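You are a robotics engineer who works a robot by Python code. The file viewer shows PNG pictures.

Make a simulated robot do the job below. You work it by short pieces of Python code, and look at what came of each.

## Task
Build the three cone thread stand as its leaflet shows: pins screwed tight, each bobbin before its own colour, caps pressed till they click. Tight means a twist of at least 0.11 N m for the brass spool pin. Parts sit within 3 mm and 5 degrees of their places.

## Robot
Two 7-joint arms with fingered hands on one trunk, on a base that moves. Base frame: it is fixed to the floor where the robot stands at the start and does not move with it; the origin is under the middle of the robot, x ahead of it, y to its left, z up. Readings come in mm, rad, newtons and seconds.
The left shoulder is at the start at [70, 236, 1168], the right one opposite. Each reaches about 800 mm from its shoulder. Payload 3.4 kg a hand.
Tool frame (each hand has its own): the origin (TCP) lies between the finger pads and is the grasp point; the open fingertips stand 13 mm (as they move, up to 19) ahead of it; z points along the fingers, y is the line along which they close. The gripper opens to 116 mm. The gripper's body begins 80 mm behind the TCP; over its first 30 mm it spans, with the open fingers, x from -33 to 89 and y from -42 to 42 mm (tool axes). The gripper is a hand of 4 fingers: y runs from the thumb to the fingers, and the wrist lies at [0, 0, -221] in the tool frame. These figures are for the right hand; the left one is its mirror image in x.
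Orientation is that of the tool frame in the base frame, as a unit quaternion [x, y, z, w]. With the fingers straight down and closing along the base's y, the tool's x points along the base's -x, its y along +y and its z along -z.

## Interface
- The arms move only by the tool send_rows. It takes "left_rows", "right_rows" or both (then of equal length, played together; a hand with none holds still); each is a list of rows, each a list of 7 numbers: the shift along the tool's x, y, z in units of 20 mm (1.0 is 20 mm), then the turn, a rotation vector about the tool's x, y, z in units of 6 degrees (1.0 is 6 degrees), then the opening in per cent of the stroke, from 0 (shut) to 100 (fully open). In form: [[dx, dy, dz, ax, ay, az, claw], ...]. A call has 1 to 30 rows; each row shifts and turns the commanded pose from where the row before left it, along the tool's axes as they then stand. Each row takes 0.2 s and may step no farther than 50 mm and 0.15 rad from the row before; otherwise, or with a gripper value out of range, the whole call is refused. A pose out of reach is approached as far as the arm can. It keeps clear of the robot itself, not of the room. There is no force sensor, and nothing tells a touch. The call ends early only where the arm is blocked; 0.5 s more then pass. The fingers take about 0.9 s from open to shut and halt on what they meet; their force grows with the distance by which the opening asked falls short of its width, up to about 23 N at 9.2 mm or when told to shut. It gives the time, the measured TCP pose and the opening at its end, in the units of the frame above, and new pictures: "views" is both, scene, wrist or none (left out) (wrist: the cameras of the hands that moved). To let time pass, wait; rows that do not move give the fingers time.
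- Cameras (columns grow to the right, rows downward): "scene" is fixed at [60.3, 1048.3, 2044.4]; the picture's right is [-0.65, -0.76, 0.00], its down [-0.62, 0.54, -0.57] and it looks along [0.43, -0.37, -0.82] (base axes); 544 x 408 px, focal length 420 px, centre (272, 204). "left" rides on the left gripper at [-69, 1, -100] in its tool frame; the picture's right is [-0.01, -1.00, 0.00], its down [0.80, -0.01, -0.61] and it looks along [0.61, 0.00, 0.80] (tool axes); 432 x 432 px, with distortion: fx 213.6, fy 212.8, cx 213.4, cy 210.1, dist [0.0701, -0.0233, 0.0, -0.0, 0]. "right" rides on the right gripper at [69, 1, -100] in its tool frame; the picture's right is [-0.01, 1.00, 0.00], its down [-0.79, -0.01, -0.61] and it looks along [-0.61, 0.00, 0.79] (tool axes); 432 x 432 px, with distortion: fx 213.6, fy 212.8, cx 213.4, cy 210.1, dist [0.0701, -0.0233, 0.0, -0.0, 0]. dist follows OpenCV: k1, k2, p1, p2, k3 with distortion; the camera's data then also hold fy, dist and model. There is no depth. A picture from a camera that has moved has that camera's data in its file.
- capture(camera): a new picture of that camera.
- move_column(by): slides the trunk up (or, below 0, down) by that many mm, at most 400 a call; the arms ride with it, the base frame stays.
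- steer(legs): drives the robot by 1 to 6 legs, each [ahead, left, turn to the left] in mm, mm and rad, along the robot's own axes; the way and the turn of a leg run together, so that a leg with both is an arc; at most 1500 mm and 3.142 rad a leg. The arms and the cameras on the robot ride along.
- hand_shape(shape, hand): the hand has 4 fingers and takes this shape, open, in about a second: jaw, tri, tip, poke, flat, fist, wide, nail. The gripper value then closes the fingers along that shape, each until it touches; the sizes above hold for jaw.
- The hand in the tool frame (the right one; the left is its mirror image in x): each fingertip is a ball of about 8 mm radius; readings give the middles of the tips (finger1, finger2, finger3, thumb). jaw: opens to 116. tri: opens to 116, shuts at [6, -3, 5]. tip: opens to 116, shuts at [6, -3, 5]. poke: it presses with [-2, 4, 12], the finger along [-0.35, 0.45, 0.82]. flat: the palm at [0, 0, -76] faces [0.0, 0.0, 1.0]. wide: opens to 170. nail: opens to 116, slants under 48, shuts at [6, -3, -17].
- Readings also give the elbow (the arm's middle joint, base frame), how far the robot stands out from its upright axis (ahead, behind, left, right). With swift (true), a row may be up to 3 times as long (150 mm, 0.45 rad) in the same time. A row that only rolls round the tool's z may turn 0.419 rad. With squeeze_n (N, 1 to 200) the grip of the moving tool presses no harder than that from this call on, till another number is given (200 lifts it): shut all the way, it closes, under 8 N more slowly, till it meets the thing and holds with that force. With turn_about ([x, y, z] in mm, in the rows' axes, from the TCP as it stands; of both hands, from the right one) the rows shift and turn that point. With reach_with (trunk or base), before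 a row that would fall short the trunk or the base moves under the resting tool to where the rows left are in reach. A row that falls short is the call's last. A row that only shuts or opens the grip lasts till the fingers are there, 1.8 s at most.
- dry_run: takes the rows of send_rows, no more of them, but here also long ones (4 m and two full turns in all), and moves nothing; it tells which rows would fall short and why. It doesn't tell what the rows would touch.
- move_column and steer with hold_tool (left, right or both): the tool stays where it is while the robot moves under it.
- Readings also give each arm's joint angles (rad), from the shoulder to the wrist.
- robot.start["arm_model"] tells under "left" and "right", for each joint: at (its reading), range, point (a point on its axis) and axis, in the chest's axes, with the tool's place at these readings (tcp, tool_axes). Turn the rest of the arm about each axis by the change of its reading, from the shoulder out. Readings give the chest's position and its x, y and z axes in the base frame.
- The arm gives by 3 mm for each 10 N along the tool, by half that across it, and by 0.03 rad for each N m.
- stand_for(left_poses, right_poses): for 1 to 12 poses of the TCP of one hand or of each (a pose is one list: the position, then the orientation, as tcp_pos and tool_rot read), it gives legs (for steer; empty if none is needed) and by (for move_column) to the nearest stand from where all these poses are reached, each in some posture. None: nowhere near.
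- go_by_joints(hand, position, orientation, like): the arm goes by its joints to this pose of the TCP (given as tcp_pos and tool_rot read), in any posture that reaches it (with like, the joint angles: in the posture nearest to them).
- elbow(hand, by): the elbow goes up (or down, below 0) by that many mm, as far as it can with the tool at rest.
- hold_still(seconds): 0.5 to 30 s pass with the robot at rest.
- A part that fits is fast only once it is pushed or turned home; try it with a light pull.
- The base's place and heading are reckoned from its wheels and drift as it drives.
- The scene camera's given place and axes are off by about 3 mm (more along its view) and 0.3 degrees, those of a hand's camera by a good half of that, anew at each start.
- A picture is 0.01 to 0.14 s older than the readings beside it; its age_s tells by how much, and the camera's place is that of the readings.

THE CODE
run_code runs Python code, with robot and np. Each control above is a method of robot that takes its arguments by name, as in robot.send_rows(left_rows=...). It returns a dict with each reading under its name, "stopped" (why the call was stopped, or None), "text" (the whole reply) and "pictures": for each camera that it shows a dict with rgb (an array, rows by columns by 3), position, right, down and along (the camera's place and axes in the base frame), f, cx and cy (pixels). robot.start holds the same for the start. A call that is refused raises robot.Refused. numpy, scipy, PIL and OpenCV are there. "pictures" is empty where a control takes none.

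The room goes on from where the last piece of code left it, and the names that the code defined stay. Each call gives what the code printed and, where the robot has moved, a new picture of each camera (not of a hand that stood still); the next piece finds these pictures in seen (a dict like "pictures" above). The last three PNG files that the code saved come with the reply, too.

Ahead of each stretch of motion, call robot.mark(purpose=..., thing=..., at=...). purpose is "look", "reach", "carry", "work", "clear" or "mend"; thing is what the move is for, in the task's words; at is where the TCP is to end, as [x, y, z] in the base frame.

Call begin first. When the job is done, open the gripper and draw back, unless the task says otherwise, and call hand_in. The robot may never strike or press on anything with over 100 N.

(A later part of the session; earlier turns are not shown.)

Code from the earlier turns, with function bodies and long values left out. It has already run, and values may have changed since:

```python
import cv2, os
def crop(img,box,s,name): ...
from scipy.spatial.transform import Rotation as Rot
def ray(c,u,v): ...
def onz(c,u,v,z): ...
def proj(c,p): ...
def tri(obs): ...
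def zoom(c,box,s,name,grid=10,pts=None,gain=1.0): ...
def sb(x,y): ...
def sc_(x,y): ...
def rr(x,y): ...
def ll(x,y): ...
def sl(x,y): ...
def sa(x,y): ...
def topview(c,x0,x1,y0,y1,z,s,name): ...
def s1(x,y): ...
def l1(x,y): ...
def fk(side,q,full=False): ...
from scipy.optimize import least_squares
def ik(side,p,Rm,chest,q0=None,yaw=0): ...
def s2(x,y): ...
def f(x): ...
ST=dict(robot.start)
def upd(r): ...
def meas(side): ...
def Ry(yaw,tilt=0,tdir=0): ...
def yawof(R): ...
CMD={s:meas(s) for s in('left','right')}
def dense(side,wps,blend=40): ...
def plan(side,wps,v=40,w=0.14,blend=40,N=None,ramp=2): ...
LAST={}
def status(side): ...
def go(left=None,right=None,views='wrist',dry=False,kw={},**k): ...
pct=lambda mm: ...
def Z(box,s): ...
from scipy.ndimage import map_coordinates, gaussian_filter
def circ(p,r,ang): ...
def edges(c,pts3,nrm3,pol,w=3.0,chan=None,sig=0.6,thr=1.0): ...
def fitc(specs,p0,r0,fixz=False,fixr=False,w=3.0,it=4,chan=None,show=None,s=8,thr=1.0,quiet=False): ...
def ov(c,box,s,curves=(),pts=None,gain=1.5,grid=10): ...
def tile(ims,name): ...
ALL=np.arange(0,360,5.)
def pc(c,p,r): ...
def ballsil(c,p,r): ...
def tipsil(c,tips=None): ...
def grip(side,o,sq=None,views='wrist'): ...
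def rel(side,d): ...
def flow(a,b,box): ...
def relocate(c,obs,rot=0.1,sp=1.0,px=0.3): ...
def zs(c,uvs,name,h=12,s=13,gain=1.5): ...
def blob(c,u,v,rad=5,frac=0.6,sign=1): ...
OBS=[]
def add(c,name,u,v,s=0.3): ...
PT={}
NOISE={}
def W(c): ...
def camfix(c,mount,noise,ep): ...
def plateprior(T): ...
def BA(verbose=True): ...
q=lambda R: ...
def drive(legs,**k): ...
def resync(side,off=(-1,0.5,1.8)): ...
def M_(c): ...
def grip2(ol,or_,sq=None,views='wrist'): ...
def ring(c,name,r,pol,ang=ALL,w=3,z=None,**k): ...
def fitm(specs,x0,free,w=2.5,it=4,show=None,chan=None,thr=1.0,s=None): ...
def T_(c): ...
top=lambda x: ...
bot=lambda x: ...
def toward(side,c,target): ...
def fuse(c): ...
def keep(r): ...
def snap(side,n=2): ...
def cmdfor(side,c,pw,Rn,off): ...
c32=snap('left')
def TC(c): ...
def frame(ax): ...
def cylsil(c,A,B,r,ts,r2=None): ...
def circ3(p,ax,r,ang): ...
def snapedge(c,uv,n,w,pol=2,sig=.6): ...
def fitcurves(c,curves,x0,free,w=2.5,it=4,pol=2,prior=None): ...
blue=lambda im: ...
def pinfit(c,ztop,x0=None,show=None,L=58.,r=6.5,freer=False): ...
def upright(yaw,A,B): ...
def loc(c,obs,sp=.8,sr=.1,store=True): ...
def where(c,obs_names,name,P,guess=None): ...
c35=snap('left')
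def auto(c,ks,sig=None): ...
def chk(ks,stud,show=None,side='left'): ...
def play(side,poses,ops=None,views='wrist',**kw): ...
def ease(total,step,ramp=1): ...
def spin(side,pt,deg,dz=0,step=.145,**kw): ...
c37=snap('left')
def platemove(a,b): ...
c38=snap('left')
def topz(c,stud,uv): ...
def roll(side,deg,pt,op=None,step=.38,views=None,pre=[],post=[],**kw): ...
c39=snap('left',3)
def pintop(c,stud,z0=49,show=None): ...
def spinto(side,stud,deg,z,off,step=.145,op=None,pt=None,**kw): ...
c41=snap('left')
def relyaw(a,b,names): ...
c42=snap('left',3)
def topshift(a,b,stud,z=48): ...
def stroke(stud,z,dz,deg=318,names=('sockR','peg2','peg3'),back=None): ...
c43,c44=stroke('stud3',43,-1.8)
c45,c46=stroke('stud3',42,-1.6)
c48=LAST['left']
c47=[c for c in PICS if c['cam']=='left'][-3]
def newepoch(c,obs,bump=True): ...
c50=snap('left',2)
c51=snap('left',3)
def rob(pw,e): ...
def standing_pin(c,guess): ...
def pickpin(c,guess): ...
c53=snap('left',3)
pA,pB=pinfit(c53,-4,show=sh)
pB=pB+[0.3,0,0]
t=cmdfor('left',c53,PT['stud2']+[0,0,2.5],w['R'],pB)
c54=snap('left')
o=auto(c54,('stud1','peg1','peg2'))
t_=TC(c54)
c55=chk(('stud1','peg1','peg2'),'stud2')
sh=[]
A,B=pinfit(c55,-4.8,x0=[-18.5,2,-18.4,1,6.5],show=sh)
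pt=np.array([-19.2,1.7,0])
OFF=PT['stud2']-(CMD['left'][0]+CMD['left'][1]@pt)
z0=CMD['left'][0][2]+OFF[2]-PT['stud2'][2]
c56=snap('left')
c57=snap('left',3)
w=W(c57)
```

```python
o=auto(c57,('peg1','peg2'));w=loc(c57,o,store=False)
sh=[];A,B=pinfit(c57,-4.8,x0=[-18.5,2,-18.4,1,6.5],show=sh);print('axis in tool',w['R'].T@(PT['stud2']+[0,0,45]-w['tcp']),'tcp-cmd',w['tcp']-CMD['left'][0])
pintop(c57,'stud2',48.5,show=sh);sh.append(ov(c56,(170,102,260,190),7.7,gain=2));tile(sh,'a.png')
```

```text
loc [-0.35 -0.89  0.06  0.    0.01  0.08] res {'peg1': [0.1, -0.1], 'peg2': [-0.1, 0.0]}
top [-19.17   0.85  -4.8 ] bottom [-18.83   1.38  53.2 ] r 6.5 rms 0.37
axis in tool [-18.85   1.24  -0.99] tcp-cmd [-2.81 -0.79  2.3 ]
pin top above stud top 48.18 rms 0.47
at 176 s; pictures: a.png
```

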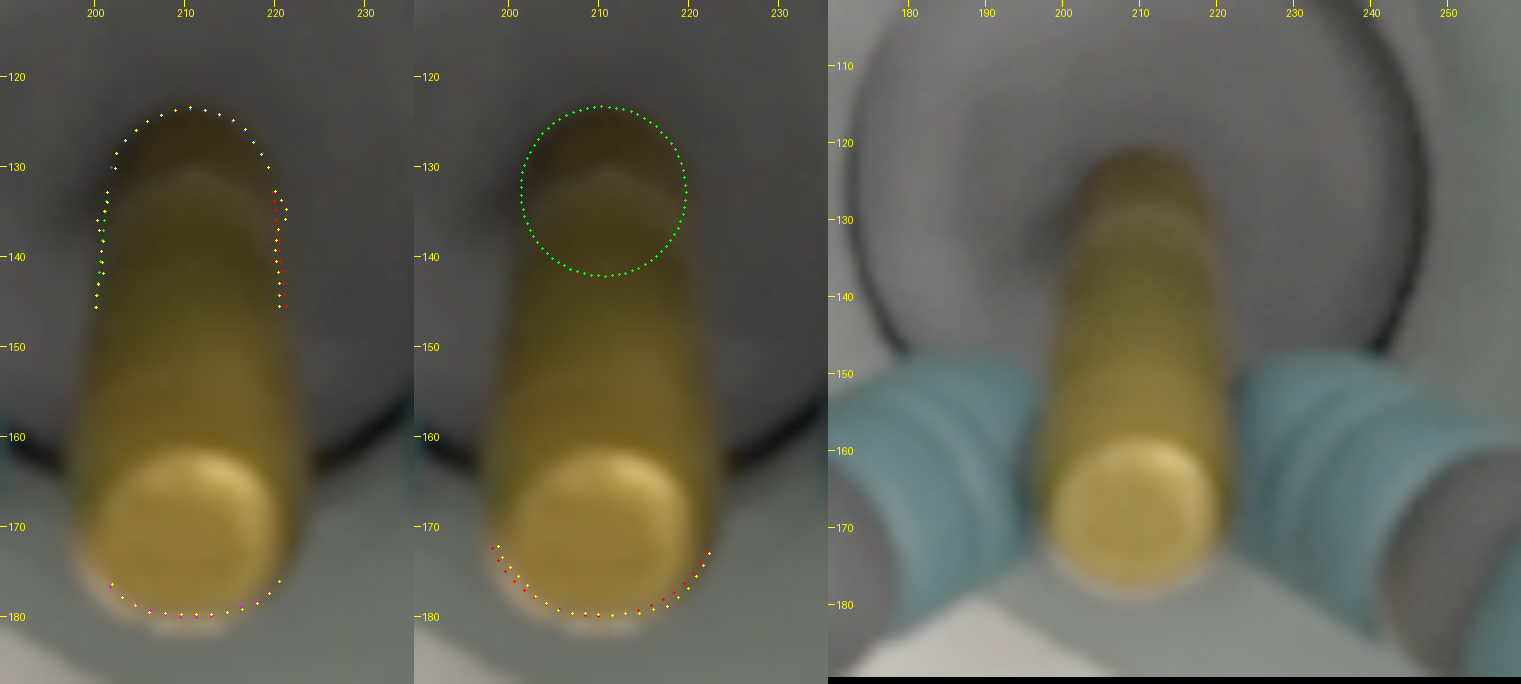

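```python
AX=np.array([-18.3,0.8,0]);OFF=np.array([-2.8,-0.6,2.0])
def stroke(stud,z,dz,names,deg=330,back=None,sq=12,zt=47):
    spinto('left',stud,deg if back is None else back,z,OFF,step=.32);s=snap('left')
    A,B=pinfit(s,z-zt)
    grip('left',0,sq=sq,views=None)
    spinto('left',stud,-deg,z+dz,OFF,step=.21);a=snap('left')
    A,B=pinfit(a,z-zt)
    grip('left',pct(24));b=snap('left',3)
    o=auto(b,names);w=loc(b,o,store=False);print('axis in tool',w['R'].T@(PT[stud]+[0,0,45]-w['tcp']),'tcp-cmd',w['tcp']-CMD['left'][0])
    return a,b
c58,c59=stroke('stud2',43,-1.2,('peg1','peg2'),zt=48)
topshift(c57,c59,'stud2',47.7);pintop(c59,'stud2',47.3)
c60,c61=stroke('stud2',42,-1.2,('peg1','peg2'),zt=47)
topshift(c59,c61,'stud2',46.8);pintop(c61,'stud2',46.4)
tile([ov(c,(170,102,260,190),6,gain=2) for c in(c58,c60)],'a.png')
```

```text
left tcp [527.  349.4 872.9] meas-cmd [-0.92  2.8   3.5 ] rot err deg [-0.02, 0.46, 0.01] grip 23.2 q [1.78, 0.78, -2.03, 2.06, -1.57, 1.23, 2.88] elbow [405.7, 608.8, 1194.3]
top [-18.77   1.23  -5.  ] bottom [-18.14   1.13  53.  ] r 6.5 rms 0.42
left tcp [527.  349.3 872.6] meas-cmd [-0.92  2.7   3.2 ] rot err deg [0.1, 0.46, 0.01] grip 5.5 q [1.78, 0.78, -2.03, 2.06, -1.58, 1.23, 2.88] elbow [406.3, 608.7, 1197.4]
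left tcp [521.8 357.3 873.1] meas-cmd [-2.64  1.88  4.9 ] rot err deg [0.36, -0.01, -0.28] grip 5.4 q [1.83, 0.81, -2.07, 2.09, -1.57, 1.22, -2.88] elbow [400.2, 616.7, 1201.3]
top [-19.22   0.76  -5.  ] bottom [-18.98   1.31  53.  ] r 6.5 rms 0.44
left tcp [522.4 356.2 873.6] meas-cmd [-2.04  0.78  5.4 ] rot err deg [0.15, 0.29, -0.28] grip 25.3 q [1.83, 0.81, -2.07, 2.09, -1.56, 1.22, -2.89] elbow [398.8, 617.5, 1203.2]
loc [-0.84 -0.35 -0.68 -0.01 -0.    0.12] res {'peg1': [0.1, -0.2], 'peg2': [-0.1, 0.1]}
axis in tool [-17.76   0.17  -0.21] tcp-cmd [-2.85 -1.5   4.96]
sank 1.15 side px -0.15 0.94
pin top above stud top 47.6 rms 0.48
left tcp [526.4 347.7 874.5] meas-cmd [-1.52  1.1   6.1 ] rot err deg [0.45, 0.13, 0.01] grip 25.6 q [1.78, 0.78, -2.02, 2.07, -1.58, 1.24, 2.89] elbow [405.8, 609.5, 1194.3]
top [-19.35   0.41  -5.  ] bottom [-18.6    0.72  53.  ] r 6.5 rms 0.47
left tcp [526.5 347.7 874.5] meas-cmd [-1.42  1.1   6.1 ] rot err deg [0.45, 0.13, -0.1] grip 9.1 q [1.78, 0.78, -2.02, 2.06, -1.58, 1.24, 2.89] elbow [405.7, 611.1, 1198.9]
left tcp [522.3 358.  873.5] meas-cmd [-2.14  2.58  6.3 ] rot err deg [0.44, 0.13, 0.19] grip 6.9 q [1.84, 0.8, -2.08, 2.09, -1.57, 1.21, -2.88] elbow [401.4, 616.2, 1203.0]
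top [-19.58   0.11  -5.  ] bottom [-18.88   0.73  53.  ] r 6.5 rms 0.4
left tcp [522.  357.8 874. ] meas-cmd [-2.44  2.38  6.8 ] rot err deg [0.4, 0.24, 0.19] grip 23.4 q [1.84, 0.8, -2.08, 2.09, -1.56, 1.21, -2.88] elbow [401.4, 616.2, 1203.0]
loc [-0.39 -1.04 -0.24 -0.01 -0.    0.03] res {'peg1': [-0.0, -0.0], 'peg2': [-0.0, -0.0]}
axis in tool [-17.95   0.29  -0.02] tcp-cmd [-2.8  -1.21  6.21]
sank 0.07 side px -0.13 0.97
pin top above stud top 47.31 rms 0.39
at 203 s; pictures: scene, a.png
```

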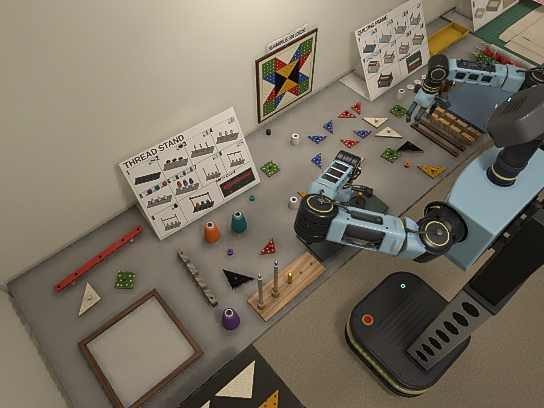

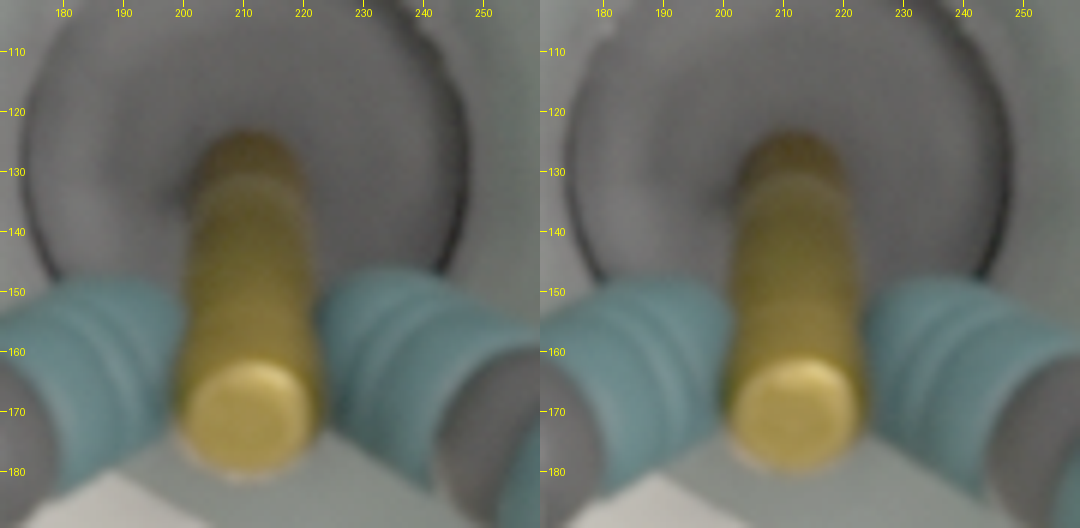

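```python
def warpto(wa,wb,b,P_,z):
    "picture b as camera a would see the level plane at height z"
    uu,vv=np.meshgrid(np.arange(432.),np.arange(432.))
    K=np.array([[wa['f'],0,wa['cx']],[0,wa['fy'],wa['cy']],[0,0,1]]);xy=cv2.undistortPoints(np.stack([uu.ravel(),vv.ravel()],1)[:,None],K,np.array(wa['dist']))[:,0]
    d=wa['along']+xy[:,:1]*wa['right']+xy[:,1:]*wa['down'];pts=wa['position']+d*((z-wa['position'][2])/d[:,2])[:,None]
    m=proj(wb,pts).reshape(432,432,2).astype(np.float32);return dict(rgb=cv2.remap(b['rgb'],m[...,0],m[...,1],cv2.INTER_CUBIC))
def sink(a,b,stud,zt,patches):
    wa=W(a);wb=W(b);base=dict(wb)
    def mk(n):
        Q=Rot.from_rotvec(np.radians(n[3:])).as_matrix();d=dict(base);d['position']=base['tcp']+n[:3]+Q@(base['position']-base['tcp'])
        for k in('right','down','along'): d[k]=Q@base[k]
        return d
    n=np.zeros(6)
    for it in range(2):
        wb=mk(n);ob=[]
        for P_,h,dirs in patches:
            u,v=proj(wa,P_);bx=(max(0,int(u)-h),max(0,int(v)-h),min(431,int(u)+h),min(431,int(v)+h))
            try: d,cc=flow(a,warpto(wa,wb,b,P_,P_[2]),bx)
            except Exception: continue
            if cc>.9 and np.abs(d).max()<4: ob.append((P_,proj(wb,onz(wa,u+d[0],v+d[1],P_[2])),np.ones(2) if dirs is None else np.array(dirs)))
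        f=lambda n:np.r_[np.concatenate([(proj(mk(n),P_)-uv)*wt/.08 for P_,uv,wt in ob]),n[:3]/1.,n[3:]/.1]
        r=least_squares(f,n,loss='soft_l1',f_scale=2);n=r.x
    wb=mk(n);P_=PT[stud]+[0,0,zt];u,v=proj(wa,P_)
    d,cc=flow(a,warpto(wa,wb,b,P_,P_[2]),(int(u)-11,int(v)-11,int(u)+12,int(v)+12));g=proj(wa,P_-[0,0,1])[1]-v
    print('sank',round(d[1]/g,2),'side',round(d[0],2),cc,'patches',len(ob),'rms',np.sqrt(np.mean(r.fun**2)).round(2),'dpose',n);return d[1]/g
def dishpatches(c,stud):
    w=W(c);s=PT[stud];y=yawof(w['R']);out=[]
    for a in(180,135,225,100,260): out.append((circ([s[0],s[1],818],27,[y+a])[0],9,(1,1) if a in(135,225) else ((0,1) if a==180 else (1,0))))
    return out
pat=[(PT['peg1'],11,None),(PT['peg2'],11,None),(PT['stud3']+[0,0,40],14,None)]+dishpatches(c57,'stud2')
w=W(c57);pat+=[(onz(w,197,290,832),13,None),(onz(w,375,211,812),12,None),(onz(w,105,93,818),12,(0,1)),(onz(w,133,40,818),12,(1,0))]
sink(c57,c59,'stud2',48,pat);sink(c59,c61,'stud2',47.3,pat);sink(c57,c61,'stud2',48,pat)
pat1=[(PT['peg3'],11,None),(PT['peg2'],11,None),(PT['sockR'],18,None),(PT['stud1'],9,None)]+dishpatches(c39,'stud3')
for a,b,z in((c39,c42,48.4),(c42,c44,47.6),(c44,c46,46.7),(c46,c48,45.9),(c48,c51,45.5)): sink(a,b,'stud3',z,pat1)
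print(ST['chest position'])
```

```text
sank 0.72 side 0.22 0.94 patches 12 rms 5.34 dpose [-0.    0.18  0.16 -0.11  0.   -0.03]
sank 0.94 side -0.16 0.97 patches 11 rms 1.14 dpose [-0.21 -0.18 -0.23  0.14 -0.1  -0.07]
sank 1.63 side 0.1 0.95 patches 11 rms 4.11 dpose [-0.2   0.06 -0.12 -0.01 -0.07 -0.12]
sank 0.99 side -0.14 0.97 patches 8 rms 3.09 dpose [-0.01 -0.03 -0.21  0.06  0.04 -0.01]
sank 0.93 side 0.27 0.95 patches 9 rms 4.01 dpose [ 0.01  0.08 -0.02 -0.01 -0.    0.04]
sank 1.02 side -0.13 0.98 patches 9 rms 2.34 dpose [-0.04 -0.06  0.07  0.07 -0.07  0.01]
sank 0.6 side -0.11 0.97 patches 9 rms 2.53 dpose [ 0.03 -0.15 -0.21  0.15  0.02 -0.  ]
sank -0.01 side 0.12 0.96 patches 6 rms 4.27 dpose [-0.03  0.15  0.02 -0.07  0.02  0.03]
[128.8, 199.3, 1162.0]
at 203 s; pictures: none, as the robot has not moved
```

```python
AX=np.array([-18.1,0.8,0]);OFF=np.array([-2.8,-1.0,5.8])
c62,c63=stroke('stud2',41.5,-1.2,('peg1','peg2'),zt=46)
sink(c61,c63,'stud2',46.4,pat)
```

```text
left tcp [526.3 349.  869.9] meas-cmd [-1.42  2.02  5.8 ] rot err deg [-0.11, -0.12, -0.33] grip 23.3 q [1.78, 0.79, -2.03, 2.07, -1.59, 1.22, 2.88] elbow [407.2, 612.9, 1195.7]
top [-17.27   1.88  -4.5 ] bottom [-18.25   1.3   53.5 ] r 6.5 rms 0.35
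left tcp [526.4 348.8 869.9] meas-cmd [-1.32  1.82  5.8 ] rot err deg [-0.11, -0.12, -0.33] grip 3.5 q [1.78, 0.79, -2.03, 2.07, -1.59, 1.22, 2.88] elbow [407.2, 612.9, 1195.7]
left tcp [522.8 357.1 870. ] meas-cmd [-1.48  1.39  7.1 ] rot err deg [0.07, -0.22, -0.65] grip 3.0 q [1.84, 0.8, -2.09, 2.09, -1.58, 1.19, -2.89] elbow [401.5, 615.1, 1202.5]
top [-17.54   1.03  -4.5 ] bottom [-18.06   1.17  53.5 ] r 6.5 rms 0.28
left tcp [521.9 357.1 870.9] meas-cmd [-2.38  1.39  8.  ] rot err deg [-0.08, -0.14, -0.54] grip 24.4 q [1.84, 0.8, -2.09, 2.09, -1.57, 1.2, -2.89] elbow [403.3, 617.8, 1201.8]
loc [-0.47  0.66 -0.45  0.   -0.    0.07] res {'peg1': [0.1, -0.2], 'peg2': [-0.0, 0.1]}
axis in tool [-17.79   0.6   -3.11] tcp-cmd [-2.84 -1.47  7.43]
sank 0.93 side 0.2 0.96 patches 10 rms 1.2 dpose [ 0.09  0.01  0.19 -0.03  0.06  0.05]
at 216 s; pictures: scene
```

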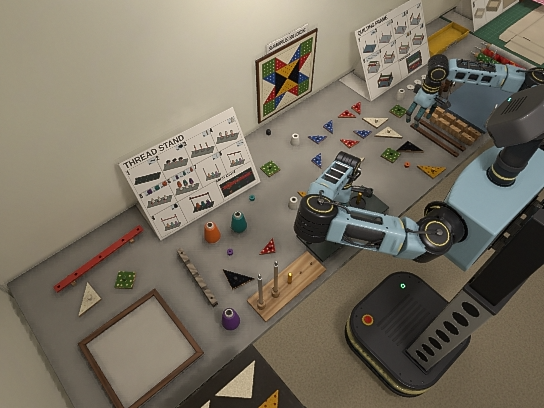

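```python
AX=np.array([-18.4,0.7,0]);OFF=np.array([-2.7,-1.2,7.2])
spinto('left','stud2',240,41,OFF,step=.32);s=snap('left');A,B=pinfit(s,-4.7)
grip('left',0,sq=12,views=None)
spinto('left','stud2',-150,40.4,OFF,step=.21);c64=snap('left');A,B=pinfit(c64,-4.7);print(ST['left_fingertips'])
tile([ov(c,(170,102,260,190),6,gain=2) for c in(s,c64)],'a.png')
```

```text
left tcp [510.5 327.6 869.8] meas-cmd [-1.1   0.78  7.6 ] rot err deg [0.15, 0.33, -0.6] grip 24.5 q [1.75, 0.74, -2.01, 2.1, -1.61, 1.23, 1.4] elbow [414.4, 601.2, 1194.1]
top [-18.2    1.62  -4.7 ] bottom [-17.99   1.05  53.3 ] r 6.5 rms 0.36
left tcp [510.4 327.5 869.6] meas-cmd [-1.2   0.68  7.4 ] rot err deg [0.15, 0.33, -0.6] grip 5.9 q [1.75, 0.74, -2.01, 2.1, -1.61, 1.23, 1.4] elbow [414.4, 601.2, 1194.1]
left tcp [496.2 362.3 869.4] meas-cmd [-2.55  2.32  7.8 ] rot err deg [-0.05, 0.15, -0.72] grip 6.7 q [1.84, 0.86, -2.1, 2.19, -1.62, 1.2, -1.26] elbow [391.0, 626.6, 1201.5]
top [-17.88   1.28  -4.7 ] bottom [-18.29   1.32  53.3 ] r 6.5 rms 0.34
[[-19.0, 13.3, 4.0], [18.7, 6.1, 3.2], [18.7, -5.3, 4.3], [-18.4, -11.0, 4.5]]
at 224 s; pictures: scene, left, a.png
```

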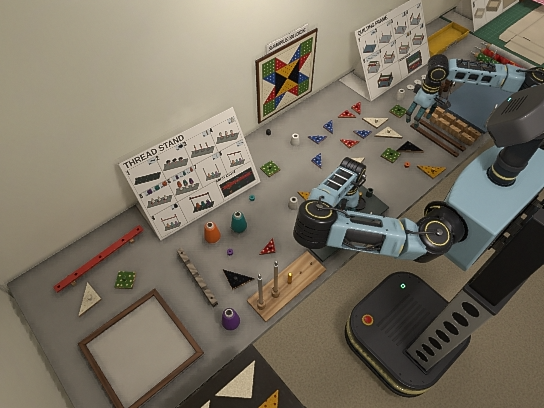

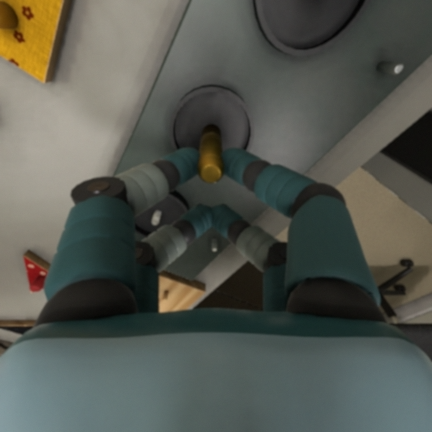

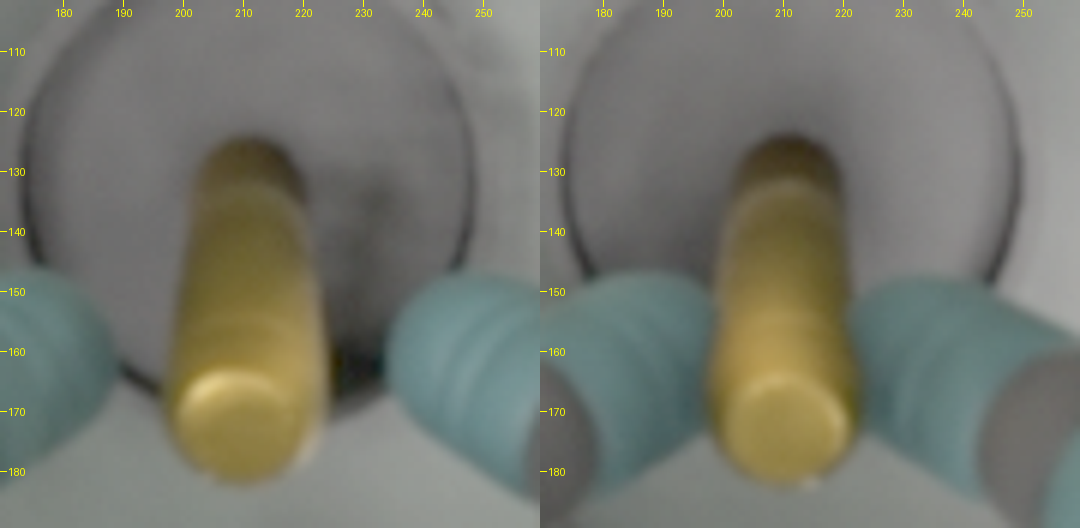

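```python
spinto('left','stud2',-90,40.2,OFF,step=.145,squeeze_n=200);c65=snap('left');print(ST['left_fingertips'])
A,B=pinfit(c65,-4.7)
tile([ov(c,(170,102,260,190),6,gain=2) for c in(c62,c65)],'a.png')
```

```text
left tcp [521.2 356.3 868.4] meas-cmd [-3.28  0.31  7.  ] rot err deg [0.22, 0.07, -0.54] grip 5.8 q [1.83, 0.8, -2.09, 2.09, -1.58, 1.19, -2.88] elbow [402.3, 613.8, 1202.9]
[[-19.8, 11.9, 4.1], [19.3, 4.3, 2.9], [19.1, -4.9, 2.4], [-19.9, -10.1, 4.3]]
top [-15.    0.6  -4.7] bottom [-15.53   1.06  53.3 ] r 6.5 rms 0.29
at 227 s; pictures: scene, left, a.png
```

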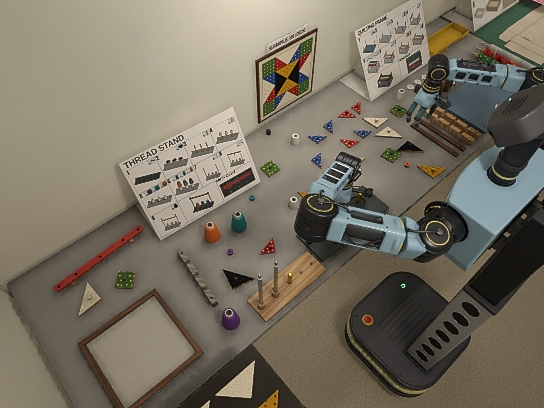

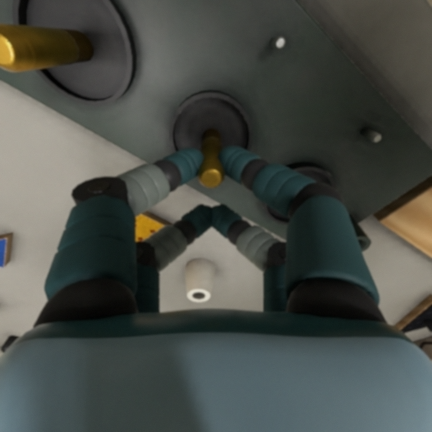

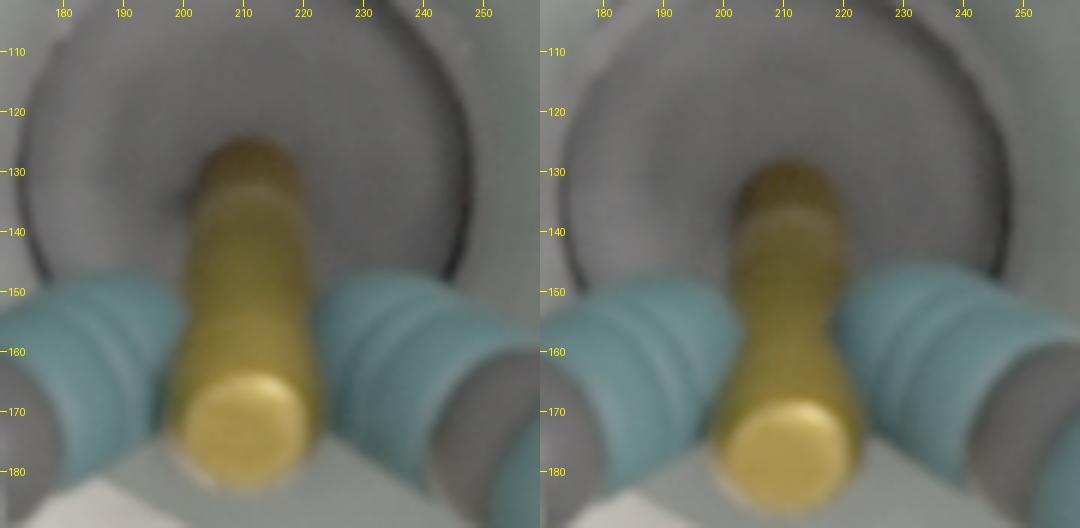

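```python
grip('left',pct(24));c66=snap('left',3)
o=auto(c66,('peg1','peg2'));w=loc(c66,o,store=False);print('axis in tool',w['R'].T@(PT['stud2']+[0,0,45]-w['tcp']),'tcp-cmd',w['tcp']-CMD['left'][0])
sink(c63,c66,'stud2',45.5,pat);sink(c57,c66,'stud2',48,pat);pintop(c66,'stud2',45.3)
def spring(a,b,stud,pat):
    NOISE[a['id']]=NOISE[b['id']].copy()
    o=auto(a,('peg1','peg2'));loc(a,o,store=False);wa,wb=W(a),W(b)
    sink(b,a,stud,45.5,pat);print('yaw gripped-open (before dpose)',yawof(wa['R'])-yawof(wb['R']),wa['tcp']-wb['tcp'])
spring(c65,c66,'stud2',pat);spring(c62,c63,'stud2',pat);spring(c60,c61,'stud2',pat)
def tiptops(c):
    g=gaussian_filter(c['rgb'].astype(float),.6);t=g[...,1]+g[...,2]-2*g[...,0];out=[]
    for us in(range(176,200),range(224,248)):
        vs=np.arange(140,156,.1);best=[]
        for u in us:
            pr=np.gradient(map_coordinates(t,[vs,0*vs+u],order=3));best.append(vs[pr.argmax()])
        best=np.array(best);out.append(np.sort(best)[:8].mean())
    return np.round(out,1),round(out[0]-out[1],1)
for n,c in dict(c32=c32,c35=c35,c37=c37,c38=c38,c41=c41,c43=c43,c45=c45,c47=c47,c56=c56,c58=c58,c60=c60,c62=c62,c64=c64,c65=c65).items(): print(n,tiptops(c))
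```

```text
left tcp [520.9 358.3 870.2] meas-cmd [-3.58  2.31  8.8 ] rot err deg [0.22, 0.07, -0.39] grip 22.8 q [1.83, 0.8, -2.09, 2.09, -1.58, 1.2, -2.88] elbow [401.0, 613.3, 1204.5]
loc [-0.85 -0.36 -0.47 -0.01  0.    0.08] res {'peg1': [0.1, -0.2], 'peg2': [-0.0, 0.1]}
axis in tool [-17.52   1.51  -4.24] tcp-cmd [-3.78 -1.13  7.8 ]
sank 0.53 side -0.15 0.97 patches 11 rms 1.4 dpose [-0.04  0.06 -0.32  0.05  0.01  0.02]
Traceback (most recent call last):
  File "code100", line 4, in <module>
    sink(c63,c66,'stud2',45.5,pat);sink(c57,c66,'stud2',48,pat);pintop(c66,'stud2',45.3)
                                   ~~~~^^^^^^^^^^^^^^^^^^^^^^^^
  File "code96", line 25, in sink
    d,cc=flow(a,warpto(wa,wb,b,P_,P_[2]),(int(u)-11,int(v)-11,int(u)+12,int(v)+12));g=proj(wa,P_-[0,0,1])[1]-v
         ~~~~^^^^^^^^^^^^^^^^^^^^^^^^^^^^^^^^^^^^^^^^^^^^^^^^^^^^^^^^^^^^^^^^^^^^^^
  File "code22", line 7, in flow
    cc,W=cv2.findTransformECC(T,B,W,cv2.MOTION_TRANSLATION,(3,100,1e-5),None,1)
         ~~~~~~~~~~~~~~~~~~~~^^^^^^^^^^^^^^^^^^^^^^^^^^^^^^^^^^^^^^^^^^^^^^^^^^
cv2.error: OpenCV(4.12.0) /io/opencv/modules/video/src/ecc.cpp:589: error: (-7:Iterations do not converge) The algorithm stopped before its convergence. The correlation is going to be minimized. Images may be uncorrelated or non-overlapped in function 'findTransformECC'
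at 229 s; pictures: scene, left
```

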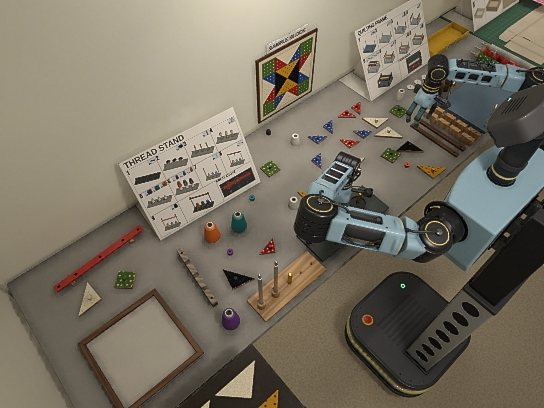

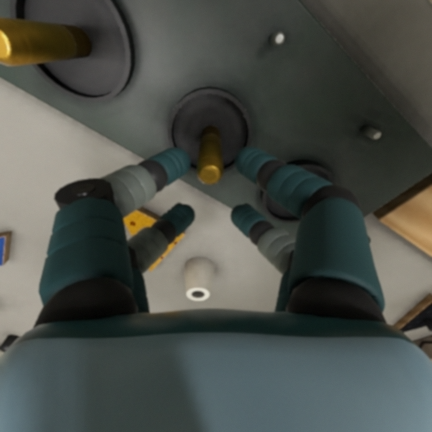

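```python
pintop(c66,'stud2',45.3)
def tiptops(c):
    g=gaussian_filter(c['rgb'].astype(float),.6);t=g[...,1]+g[...,2]-2*g[...,0];out=[]
    for us in(range(176,200),range(224,248)):
        vs=np.arange(140,156,.1);best=[]
        for u in us:
            pr=np.gradient(map_coordinates(t,[vs,0*vs+u],order=3));best.append(vs[pr.argmax()])
        best=np.array(best);out.append(np.sort(best)[2:10].mean())
    return np.round(out,1),round(out[0]-out[1],1)
for n,c in dict(c32=c32,c35=c35,c37=c37,c38=c38,c41=c41,c43=c43,c45=c45,c47=c47,c50=c50,c54=c54,c56=c56,c58=c58,c60=c60,c62=c62,c64=c64,c65=c65).items(): print(n,tiptops(c))
for a,b in((c65,c66),(c62,c63),(c60,c61)):
    o=auto(a,('peg1','peg2'));loc(a,o,store=False);wa,wb=W(a),W(b)
    try: sink(b,a,'stud2',45.5,pat)
    except Exception as e: print('fail')
    print('yaw gripped-open (add dpose)',yawof(wa['R'])-yawof(wb['R']),wa['tcp']-wb['tcp'])
```

```text
pin top above stud top 45.85 rms 0.5
c32 (array([146.3, 148.6]), np.float64(-2.3))
c35 (array([147.4, 150.1]), np.float64(-2.6))
c37 (array([147.6, 147.9]), np.float64(-0.2))
c38 (array([147.7, 147.9]), np.float64(-0.2))
c41 (array([148.4, 147.8]), np.float64(0.5))
c43 (array([148.2, 149. ]), np.float64(-0.8))
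c45 (array([148.1, 147.7]), np.float64(0.3))
c47 (array([150.1, 150.7]), np.float64(-0.6))
c50 (array([149.3, 146.9]), np.float64(2.3))
c54 (array([147.7, 148.8]), np.float64(-1.1))
c56 (array([147.9, 148. ]), np.float64(-0.1))
c58 (array([148., 147.]), np.float64(0.9))
c60 (array([148.1, 148.1]), np.float64(0.0))
c62 (array([147.2, 147.9]), np.float64(-0.7))
c64 (array([147.6, 147.8]), np.float64(-0.2))
c65 (array([148.1, 146. ]), np.float64(2.1))
loc [-1.07 -0.03  0.19  0.01  0.02  0.07] res {'peg1': [0.1, -0.1], 'peg2': [-0.1, 0.0]}
sank -0.0 side -0.02 0.96 patches 11 rms 1.95 dpose [-0.08  0.01  0.34 -0.04 -0.15  0.03]
yaw gripped-open (add dpose) -0.11814203191507744 [-1.02 -1.52 -0.79]
loc [-0.93  0.44 -0.28 -0.    0.    0.04] res {'peg1': [0.0, -0.1], 'peg2': [0.0, 0.1]}
sank -0.06 side 0.2 0.96 patches 11 rms 0.9 dpose [-0.    0.16 -0.25 -0.01  0.05  0.05]
yaw gripped-open (add dpose) -0.294449950355947 [ 0.09  0.54 -1.08]
loc [-0.37 -1.18 -0.82 -0.03 -0.01  0.06] res {'peg1': [-0.0, -0.1], 'peg2': [-0.0, 0.0]}
sank -0.17 side 0.36 0.95 patches 11 rms 1.15 dpose [-0.    0.05 -0.01  0.01  0.01  0.03]
yaw gripped-open (add dpose) -0.05883360865860965 [ 0.26  0.22 -0.49]
at 229 s; pictures: none, as the robot has not moved
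```

```python
AX=np.array([-18.5,0.7,0]);OFF=np.array([-3.5,-1.2,7.7])
spinto('left','stud2',60,40.5,OFF,step=.3);s=snap('left');A,B=pinfit(s,-5)
grip('left',0,sq=200);g=LAST['left'];print(tiptops(g))
spinto('left','stud2',-60,40.4,OFF,step=.145);c67=snap('left');print(ST['left_fingertips'],tiptops(c67))
A,B=pinfit(c67,-5)
tile([ov(c,(170,102,260,190),5.5,gain=2) for c in(s,g,c67)],'a.png')
```

```text
left tcp [505.2 365.6 869.4] meas-cmd [-3.23  2.07  8.2 ] rot err deg [0.0, 0.0, -0.35] grip 23.0 q [1.83, 0.86, -2.1, 2.16, -1.61, 1.2, -1.81] elbow [388.9, 630.3, 1201.2]
top [-17.57   0.67  -5.  ] bottom [-17.76   1.08  53.  ] r 6.5 rms 0.31
left tcp [505.2 365.8 869.1] meas-cmd [-3.23  2.27  7.9 ] rot err deg [0.0, 0.0, -0.44] grip 7.4 q [1.83, 0.86, -2.1, 2.16, -1.61, 1.2, -1.82] elbow [388.9, 630.3, 1201.2]
(array([146.5, 147.4]), np.float64(-0.8))
left tcp [518.9 354.9 869.1] meas-cmd [-6.46 -1.15  8.  ] rot err deg [0.19, 0.18, -0.65] grip 5.5 q [1.83, 0.8, -2.09, 2.09, -1.57, 1.2, -2.89] elbow [399.3, 615.1, 1203.0]
[[-19.0, 11.2, 2.9], [18.9, 3.6, 4.3], [18.9, -5.2, 3.9], [-20.7, -10.0, 2.9]] (array([148.6, 145.5]), np.float64(3.0))
top [-12.73  -0.24  -5.  ] bottom [-18.92  -0.3   53.  ] r 6.5 rms 0.5
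at 234 s; pictures: scene, left, a.png
```

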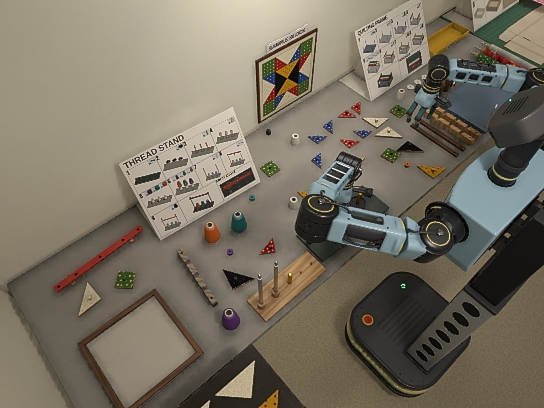

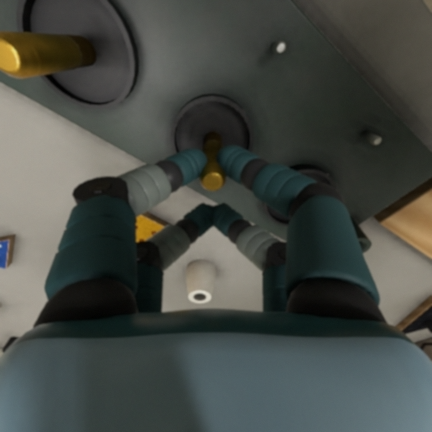

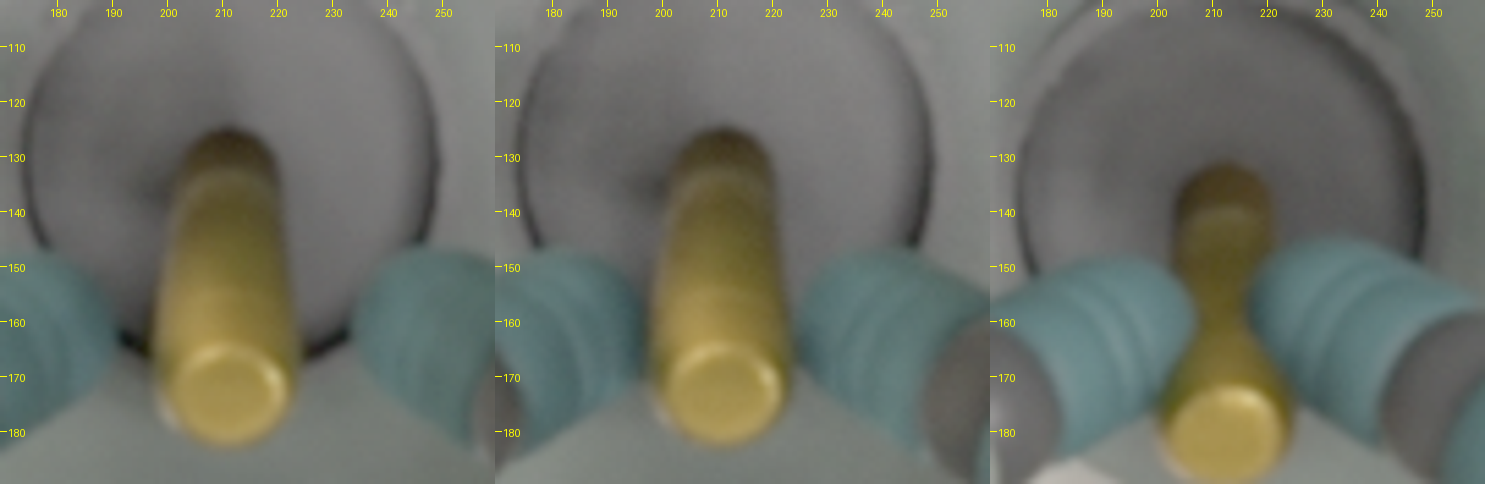

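```python
robot.mark(purpose='clear',thing='brass spool pin (second)',at=[520,357,915])
grip('left',pct(27));c68=snap('left',2)
o=auto(c68,('peg1','peg2'));w=loc(c68,o,store=False);print('axis in tool',w['R'].T@(PT['stud2']+[0,0,45]-w['tcp']))
robot.mark(purpose='reach',thing='brass spool pin (third)',at=[428,634,867])
p,R=meas('left');MC=p-CMD['left'][0];MC[:2]=[-2.3,1.3];print(MC)
R1=Ry(220);pin3=rob(PT['pin3'],2)+[0.5,-0.5,0];AX=np.array([-18.4,0.6,0]);t=pin3+[0,0,32]-R1@AX-MC
p0=CMD['left'][0]
wp=[(p0+[0,0,45],Ry(38),pct(27)),([475,455,930],Ry(135)),(t+[3,-75,12],Ry(218)),(t,R1)]
go(left=wp,dry=True,blend=25)
go(left=wp,blend=25);c69=snap('left')
p3=standing_pin(c69,pin3)
```

```text
left tcp [522.6 357.5 869.8] meas-cmd [-2.76  1.45  8.7 ] rot err deg [0.22, 0.07, -0.54] grip 27.9 q [1.83, 0.8, -2.09, 2.09, -1.57, 1.2, -2.89] elbow [401.0, 614.3, 1204.4]
loc [-0.77 -0.31 -0.52 -0.01 -0.    0.08] res {'peg1': [0.1, -0.2], 'peg2': [-0.0, 0.1]}
axis in tool [-18.54   0.63  -4.39]
[-2.3  1.3  8.7]
28 rows
every row is in reach
left fingertips at the last pose, as now bent (base frame): [[431.0, 662.0, 896.0], [402.0, 638.0, 896.0], [430.0, 604.0, 896.0], [459.0, 629.0, 897.0]]
left tcp [428.7 634.8 901. ] meas-cmd [-2.92  3.9   7.78] rot err deg [-0.04, 0.11, -0.74] grip 27.4 q [2.0, 1.95, -2.05, 2.22, -1.74, 1.6, -0.58] elbow [130.1, 698.8, 1119.7]
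pin at [441.34 645.64] rms 0.28
at 241 s; pictures: scene, left, b.png
```

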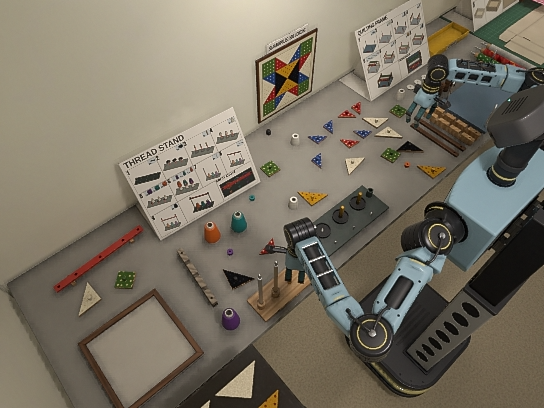

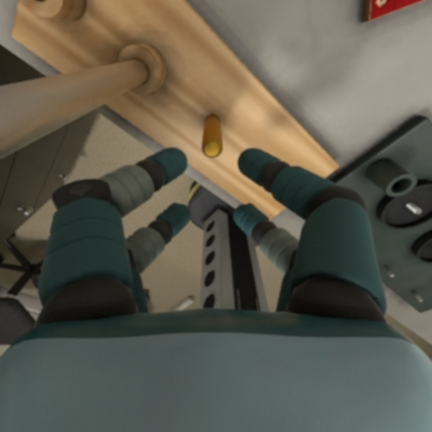

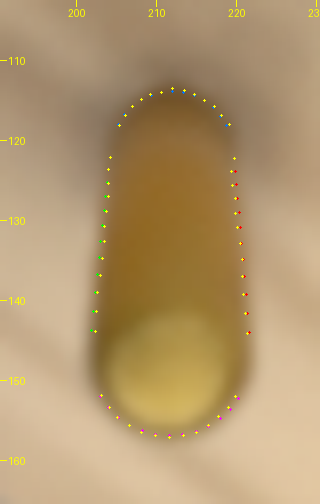

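```python
resync('left',(0,0,0));MC=np.zeros(3)
A,B=pickpin(c69,pin3)
grip('left',0,sq=12,views=None)
robot.mark(purpose='carry',thing='brass spool pin (third)',at=[525,442,874])
pB=np.array([-18.4,0.8,54.]);pA=np.array([-18.4,1.2,-4.])
R2=Ry(20);t=rob(PT['stud1']+[5,1.5,23],4)-R2@pB-MC
p0=CMD['left'][0]
wp=[(p0+[0,0,42],Ry(220)),(p0+[3,-75,48],Ry(228)),([480,500,915],Ry(305)),(t,R2)]
go(left=wp,blend=15);c70=snap('left',3)
print([l for l in ST['text'].split('\n') if 'allow' in l])
w=W(c70);print([(k,proj(w,PT[k])) for k in PT if k[:3] in('peg','stu','soc')])
sh=[];pA,pB=pinfit(c70,A[2],show=sh);tile(sh,'c.png')
```

```text
pin at [441.34 645.64] rms 0.28
delta [ -1.47  -1.26 -34.83]
left tcp [429.8 632.8 867.7] meas-cmd [ 2.57 -0.74  1.53] rot err deg [-0.08, 0.22, 0.11] grip 27.4 q [1.94, 1.93, -2.12, 2.2, -1.79, 1.48, -0.56] elbow [132.6, 701.2, 1124.2]
top [-17.82   2.06  -2.97] bottom [-18.     1.96  55.03] r 6.5 rms 0.29
left tcp [429.8 632.9 867.6] meas-cmd [ 2.57 -0.64  1.43] rot err deg [0.07, 0.15, 0.11] grip 5.2 q [1.94, 1.93, -2.12, 2.2, -1.79, 1.48, -0.56] elbow [134.3, 705.1, 1122.3]
left tcp [533.5 440.7 905.6] meas-cmd [ 3.7  -2.26  0.2 ] rot err deg [0.09, 0.13, 0.39] grip 0.1 q [1.95, 1.09, -2.11, 2.1, -1.52, 1.32, 2.89] elbow [338.3, 665.9, 1201.2]
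["left joints allow a turn about the tool's z of: [5.76, 0.0]"]
[('peg1', array([253.96,   5.34])), ('peg2', array([ 99.98, -79.85])), ('peg3', array([  1.15, -52.01])), ('sockL', array([286.1 , 146.86])), ('sockR', array([-50.62,  47.71])), ('stud1', array([214.96, 113.51])), ('stud2', array([92.43, 60.32])), ('stud3', array([-63.51,  -2.95]))]
top [-17.78   3.1   -2.97] bottom [-18.53  -1.85  55.03] r 6.5 rms 0.56
at 250 s; pictures: scene, left, b.png, a.png, c.png
```

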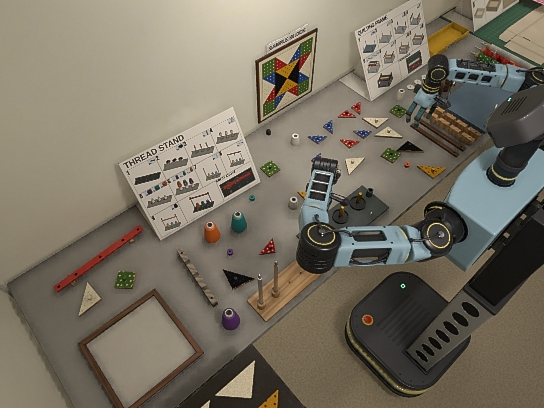

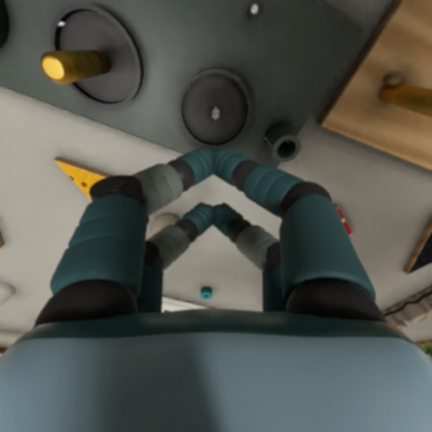

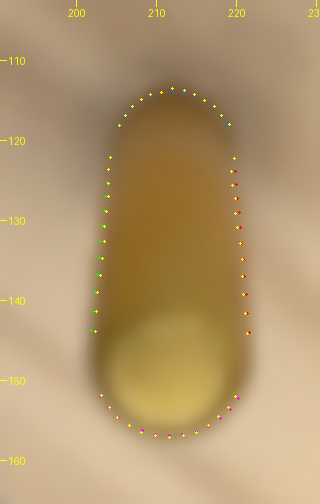

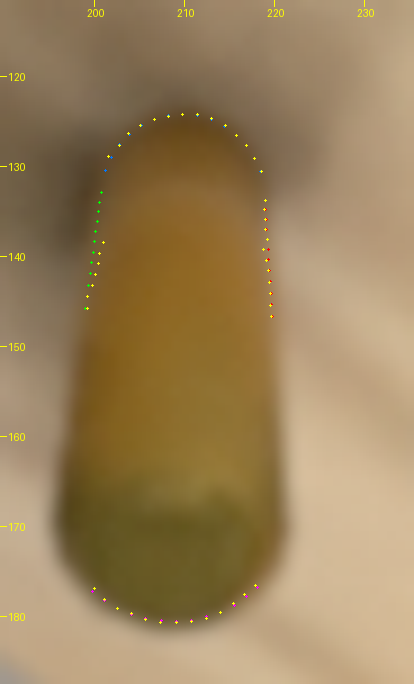

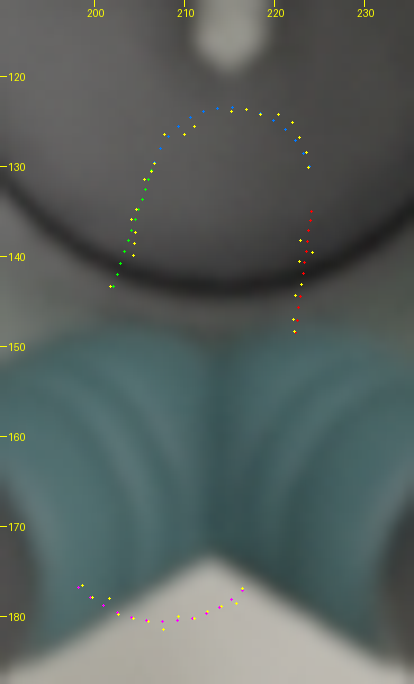

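```python
c70=snap('left',4);S8=snap('scene',6)
zoom(c70,(310,0,432,170),6,'a.png',10,gain=1.4)
zoom(S8,(240,225,340,325),9,'b.png',10,gain=1.3)
w=M_(c70)
for uv in((381,93),(431,102),(392,80)): print(onz(w,*uv,818))
print(rob(PT['pin1'],2),rob(PT['pin2'],2))
```

```text
[453.58 548.8  818.  ]
[445.49 589.49 818.  ]
[444.42 549.45 818.  ]
[443.45 549.29 869.92] [442.98 596.98 869.92]
at 250 s; pictures: a.png, b.png
```

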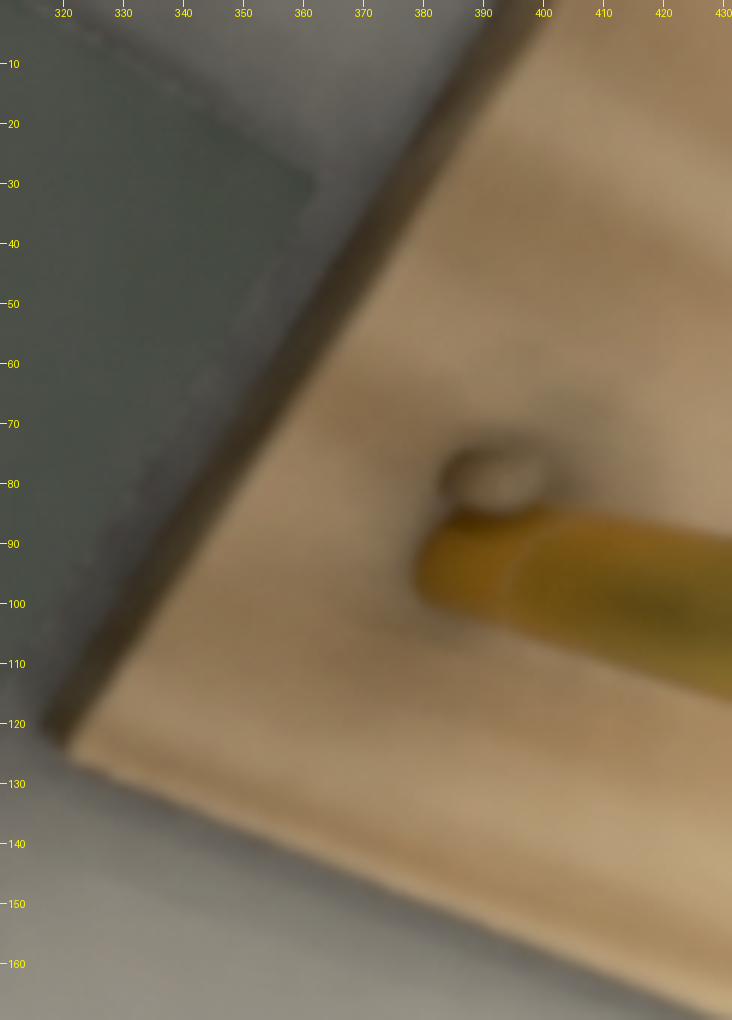

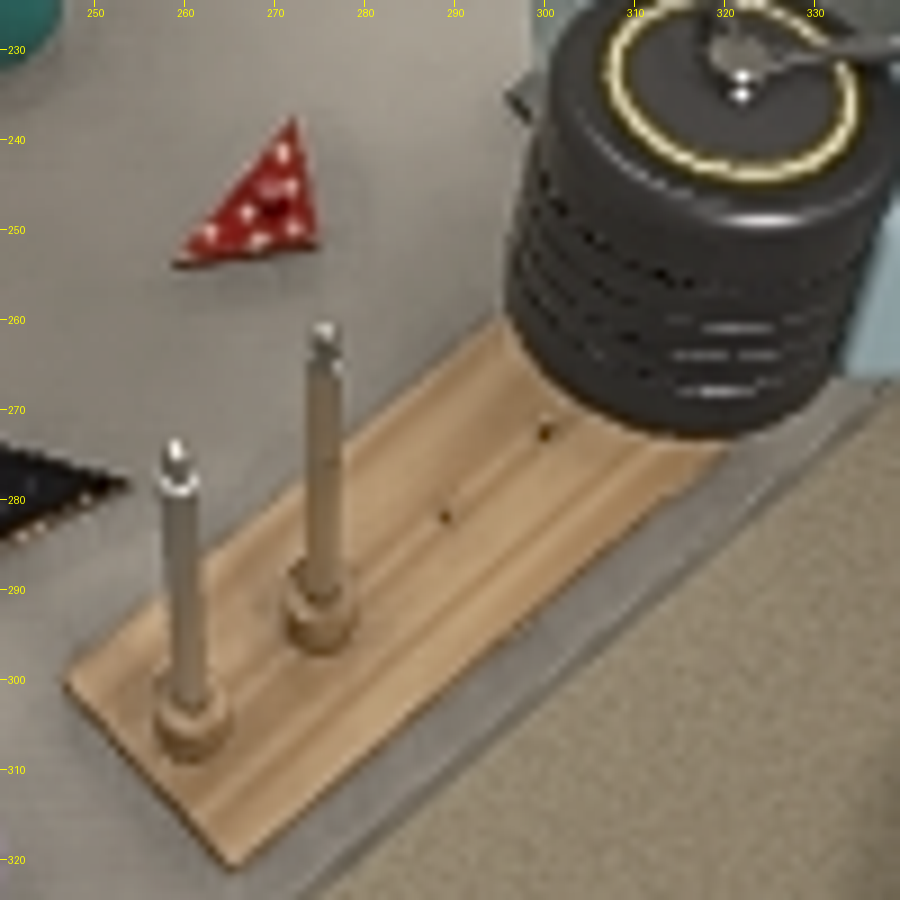

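```python
w=M_(c70)
def cur(x):
    A=np.array([x[0],x[1],869.9]);B=A-[0,0,58];d=w['position']-A;a0=np.degrees(np.arctan2(d[1],d[0]))
    return cylsil(w,A,B,6.5,np.linspace(.55,.85,8))+[proj(w,circ(B,6.5,a0+np.arange(-50,51,10)))]
g=onz(w,379,95,812)+[0,6.5,0];print(g)
x,rms,e=fitcurves(w,cur,g[:2],[0,1],w=4,pol=blue);print(x,rms)
ov(c70,(360,65,432,130),10,cur(x),e).save('a.png')
robot.mark(purpose='mend',thing='brass spool pin (third)',at=[x[0]+17,x[1]+6,866])
resync('left',(0,0,0));AX=np.array([-18.6,0.6,0]);R1=CMD['left'][1];pin3=np.r_[x,869.9]
go(left=[(pin3+[0,0,32]-R1@AX+[10,-30,6],None,pct(27)),(pin3+[0,0,32]-R1@AX,)],v=30,blend=25);c71=snap('left',3)
p3=standing_pin(c71,pin3)
```

```text
[454.64 559.13 812.  ]
[454.22 558.4 ] 0.48906040495492
left tcp [471.  567.  902.5] meas-cmd [-0.44  1.56  0.6 ] rot err deg [-0.27, 0.19, 0.0] grip 26.8 q [1.97, 1.66, -2.11, 2.23, -1.68, 1.48, 2.51] elbow [203.1, 712.2, 1154.0]
pin at [449.61 557.26] rms 0.32
at 251 s; pictures: scene, left, a.png, b.png
```

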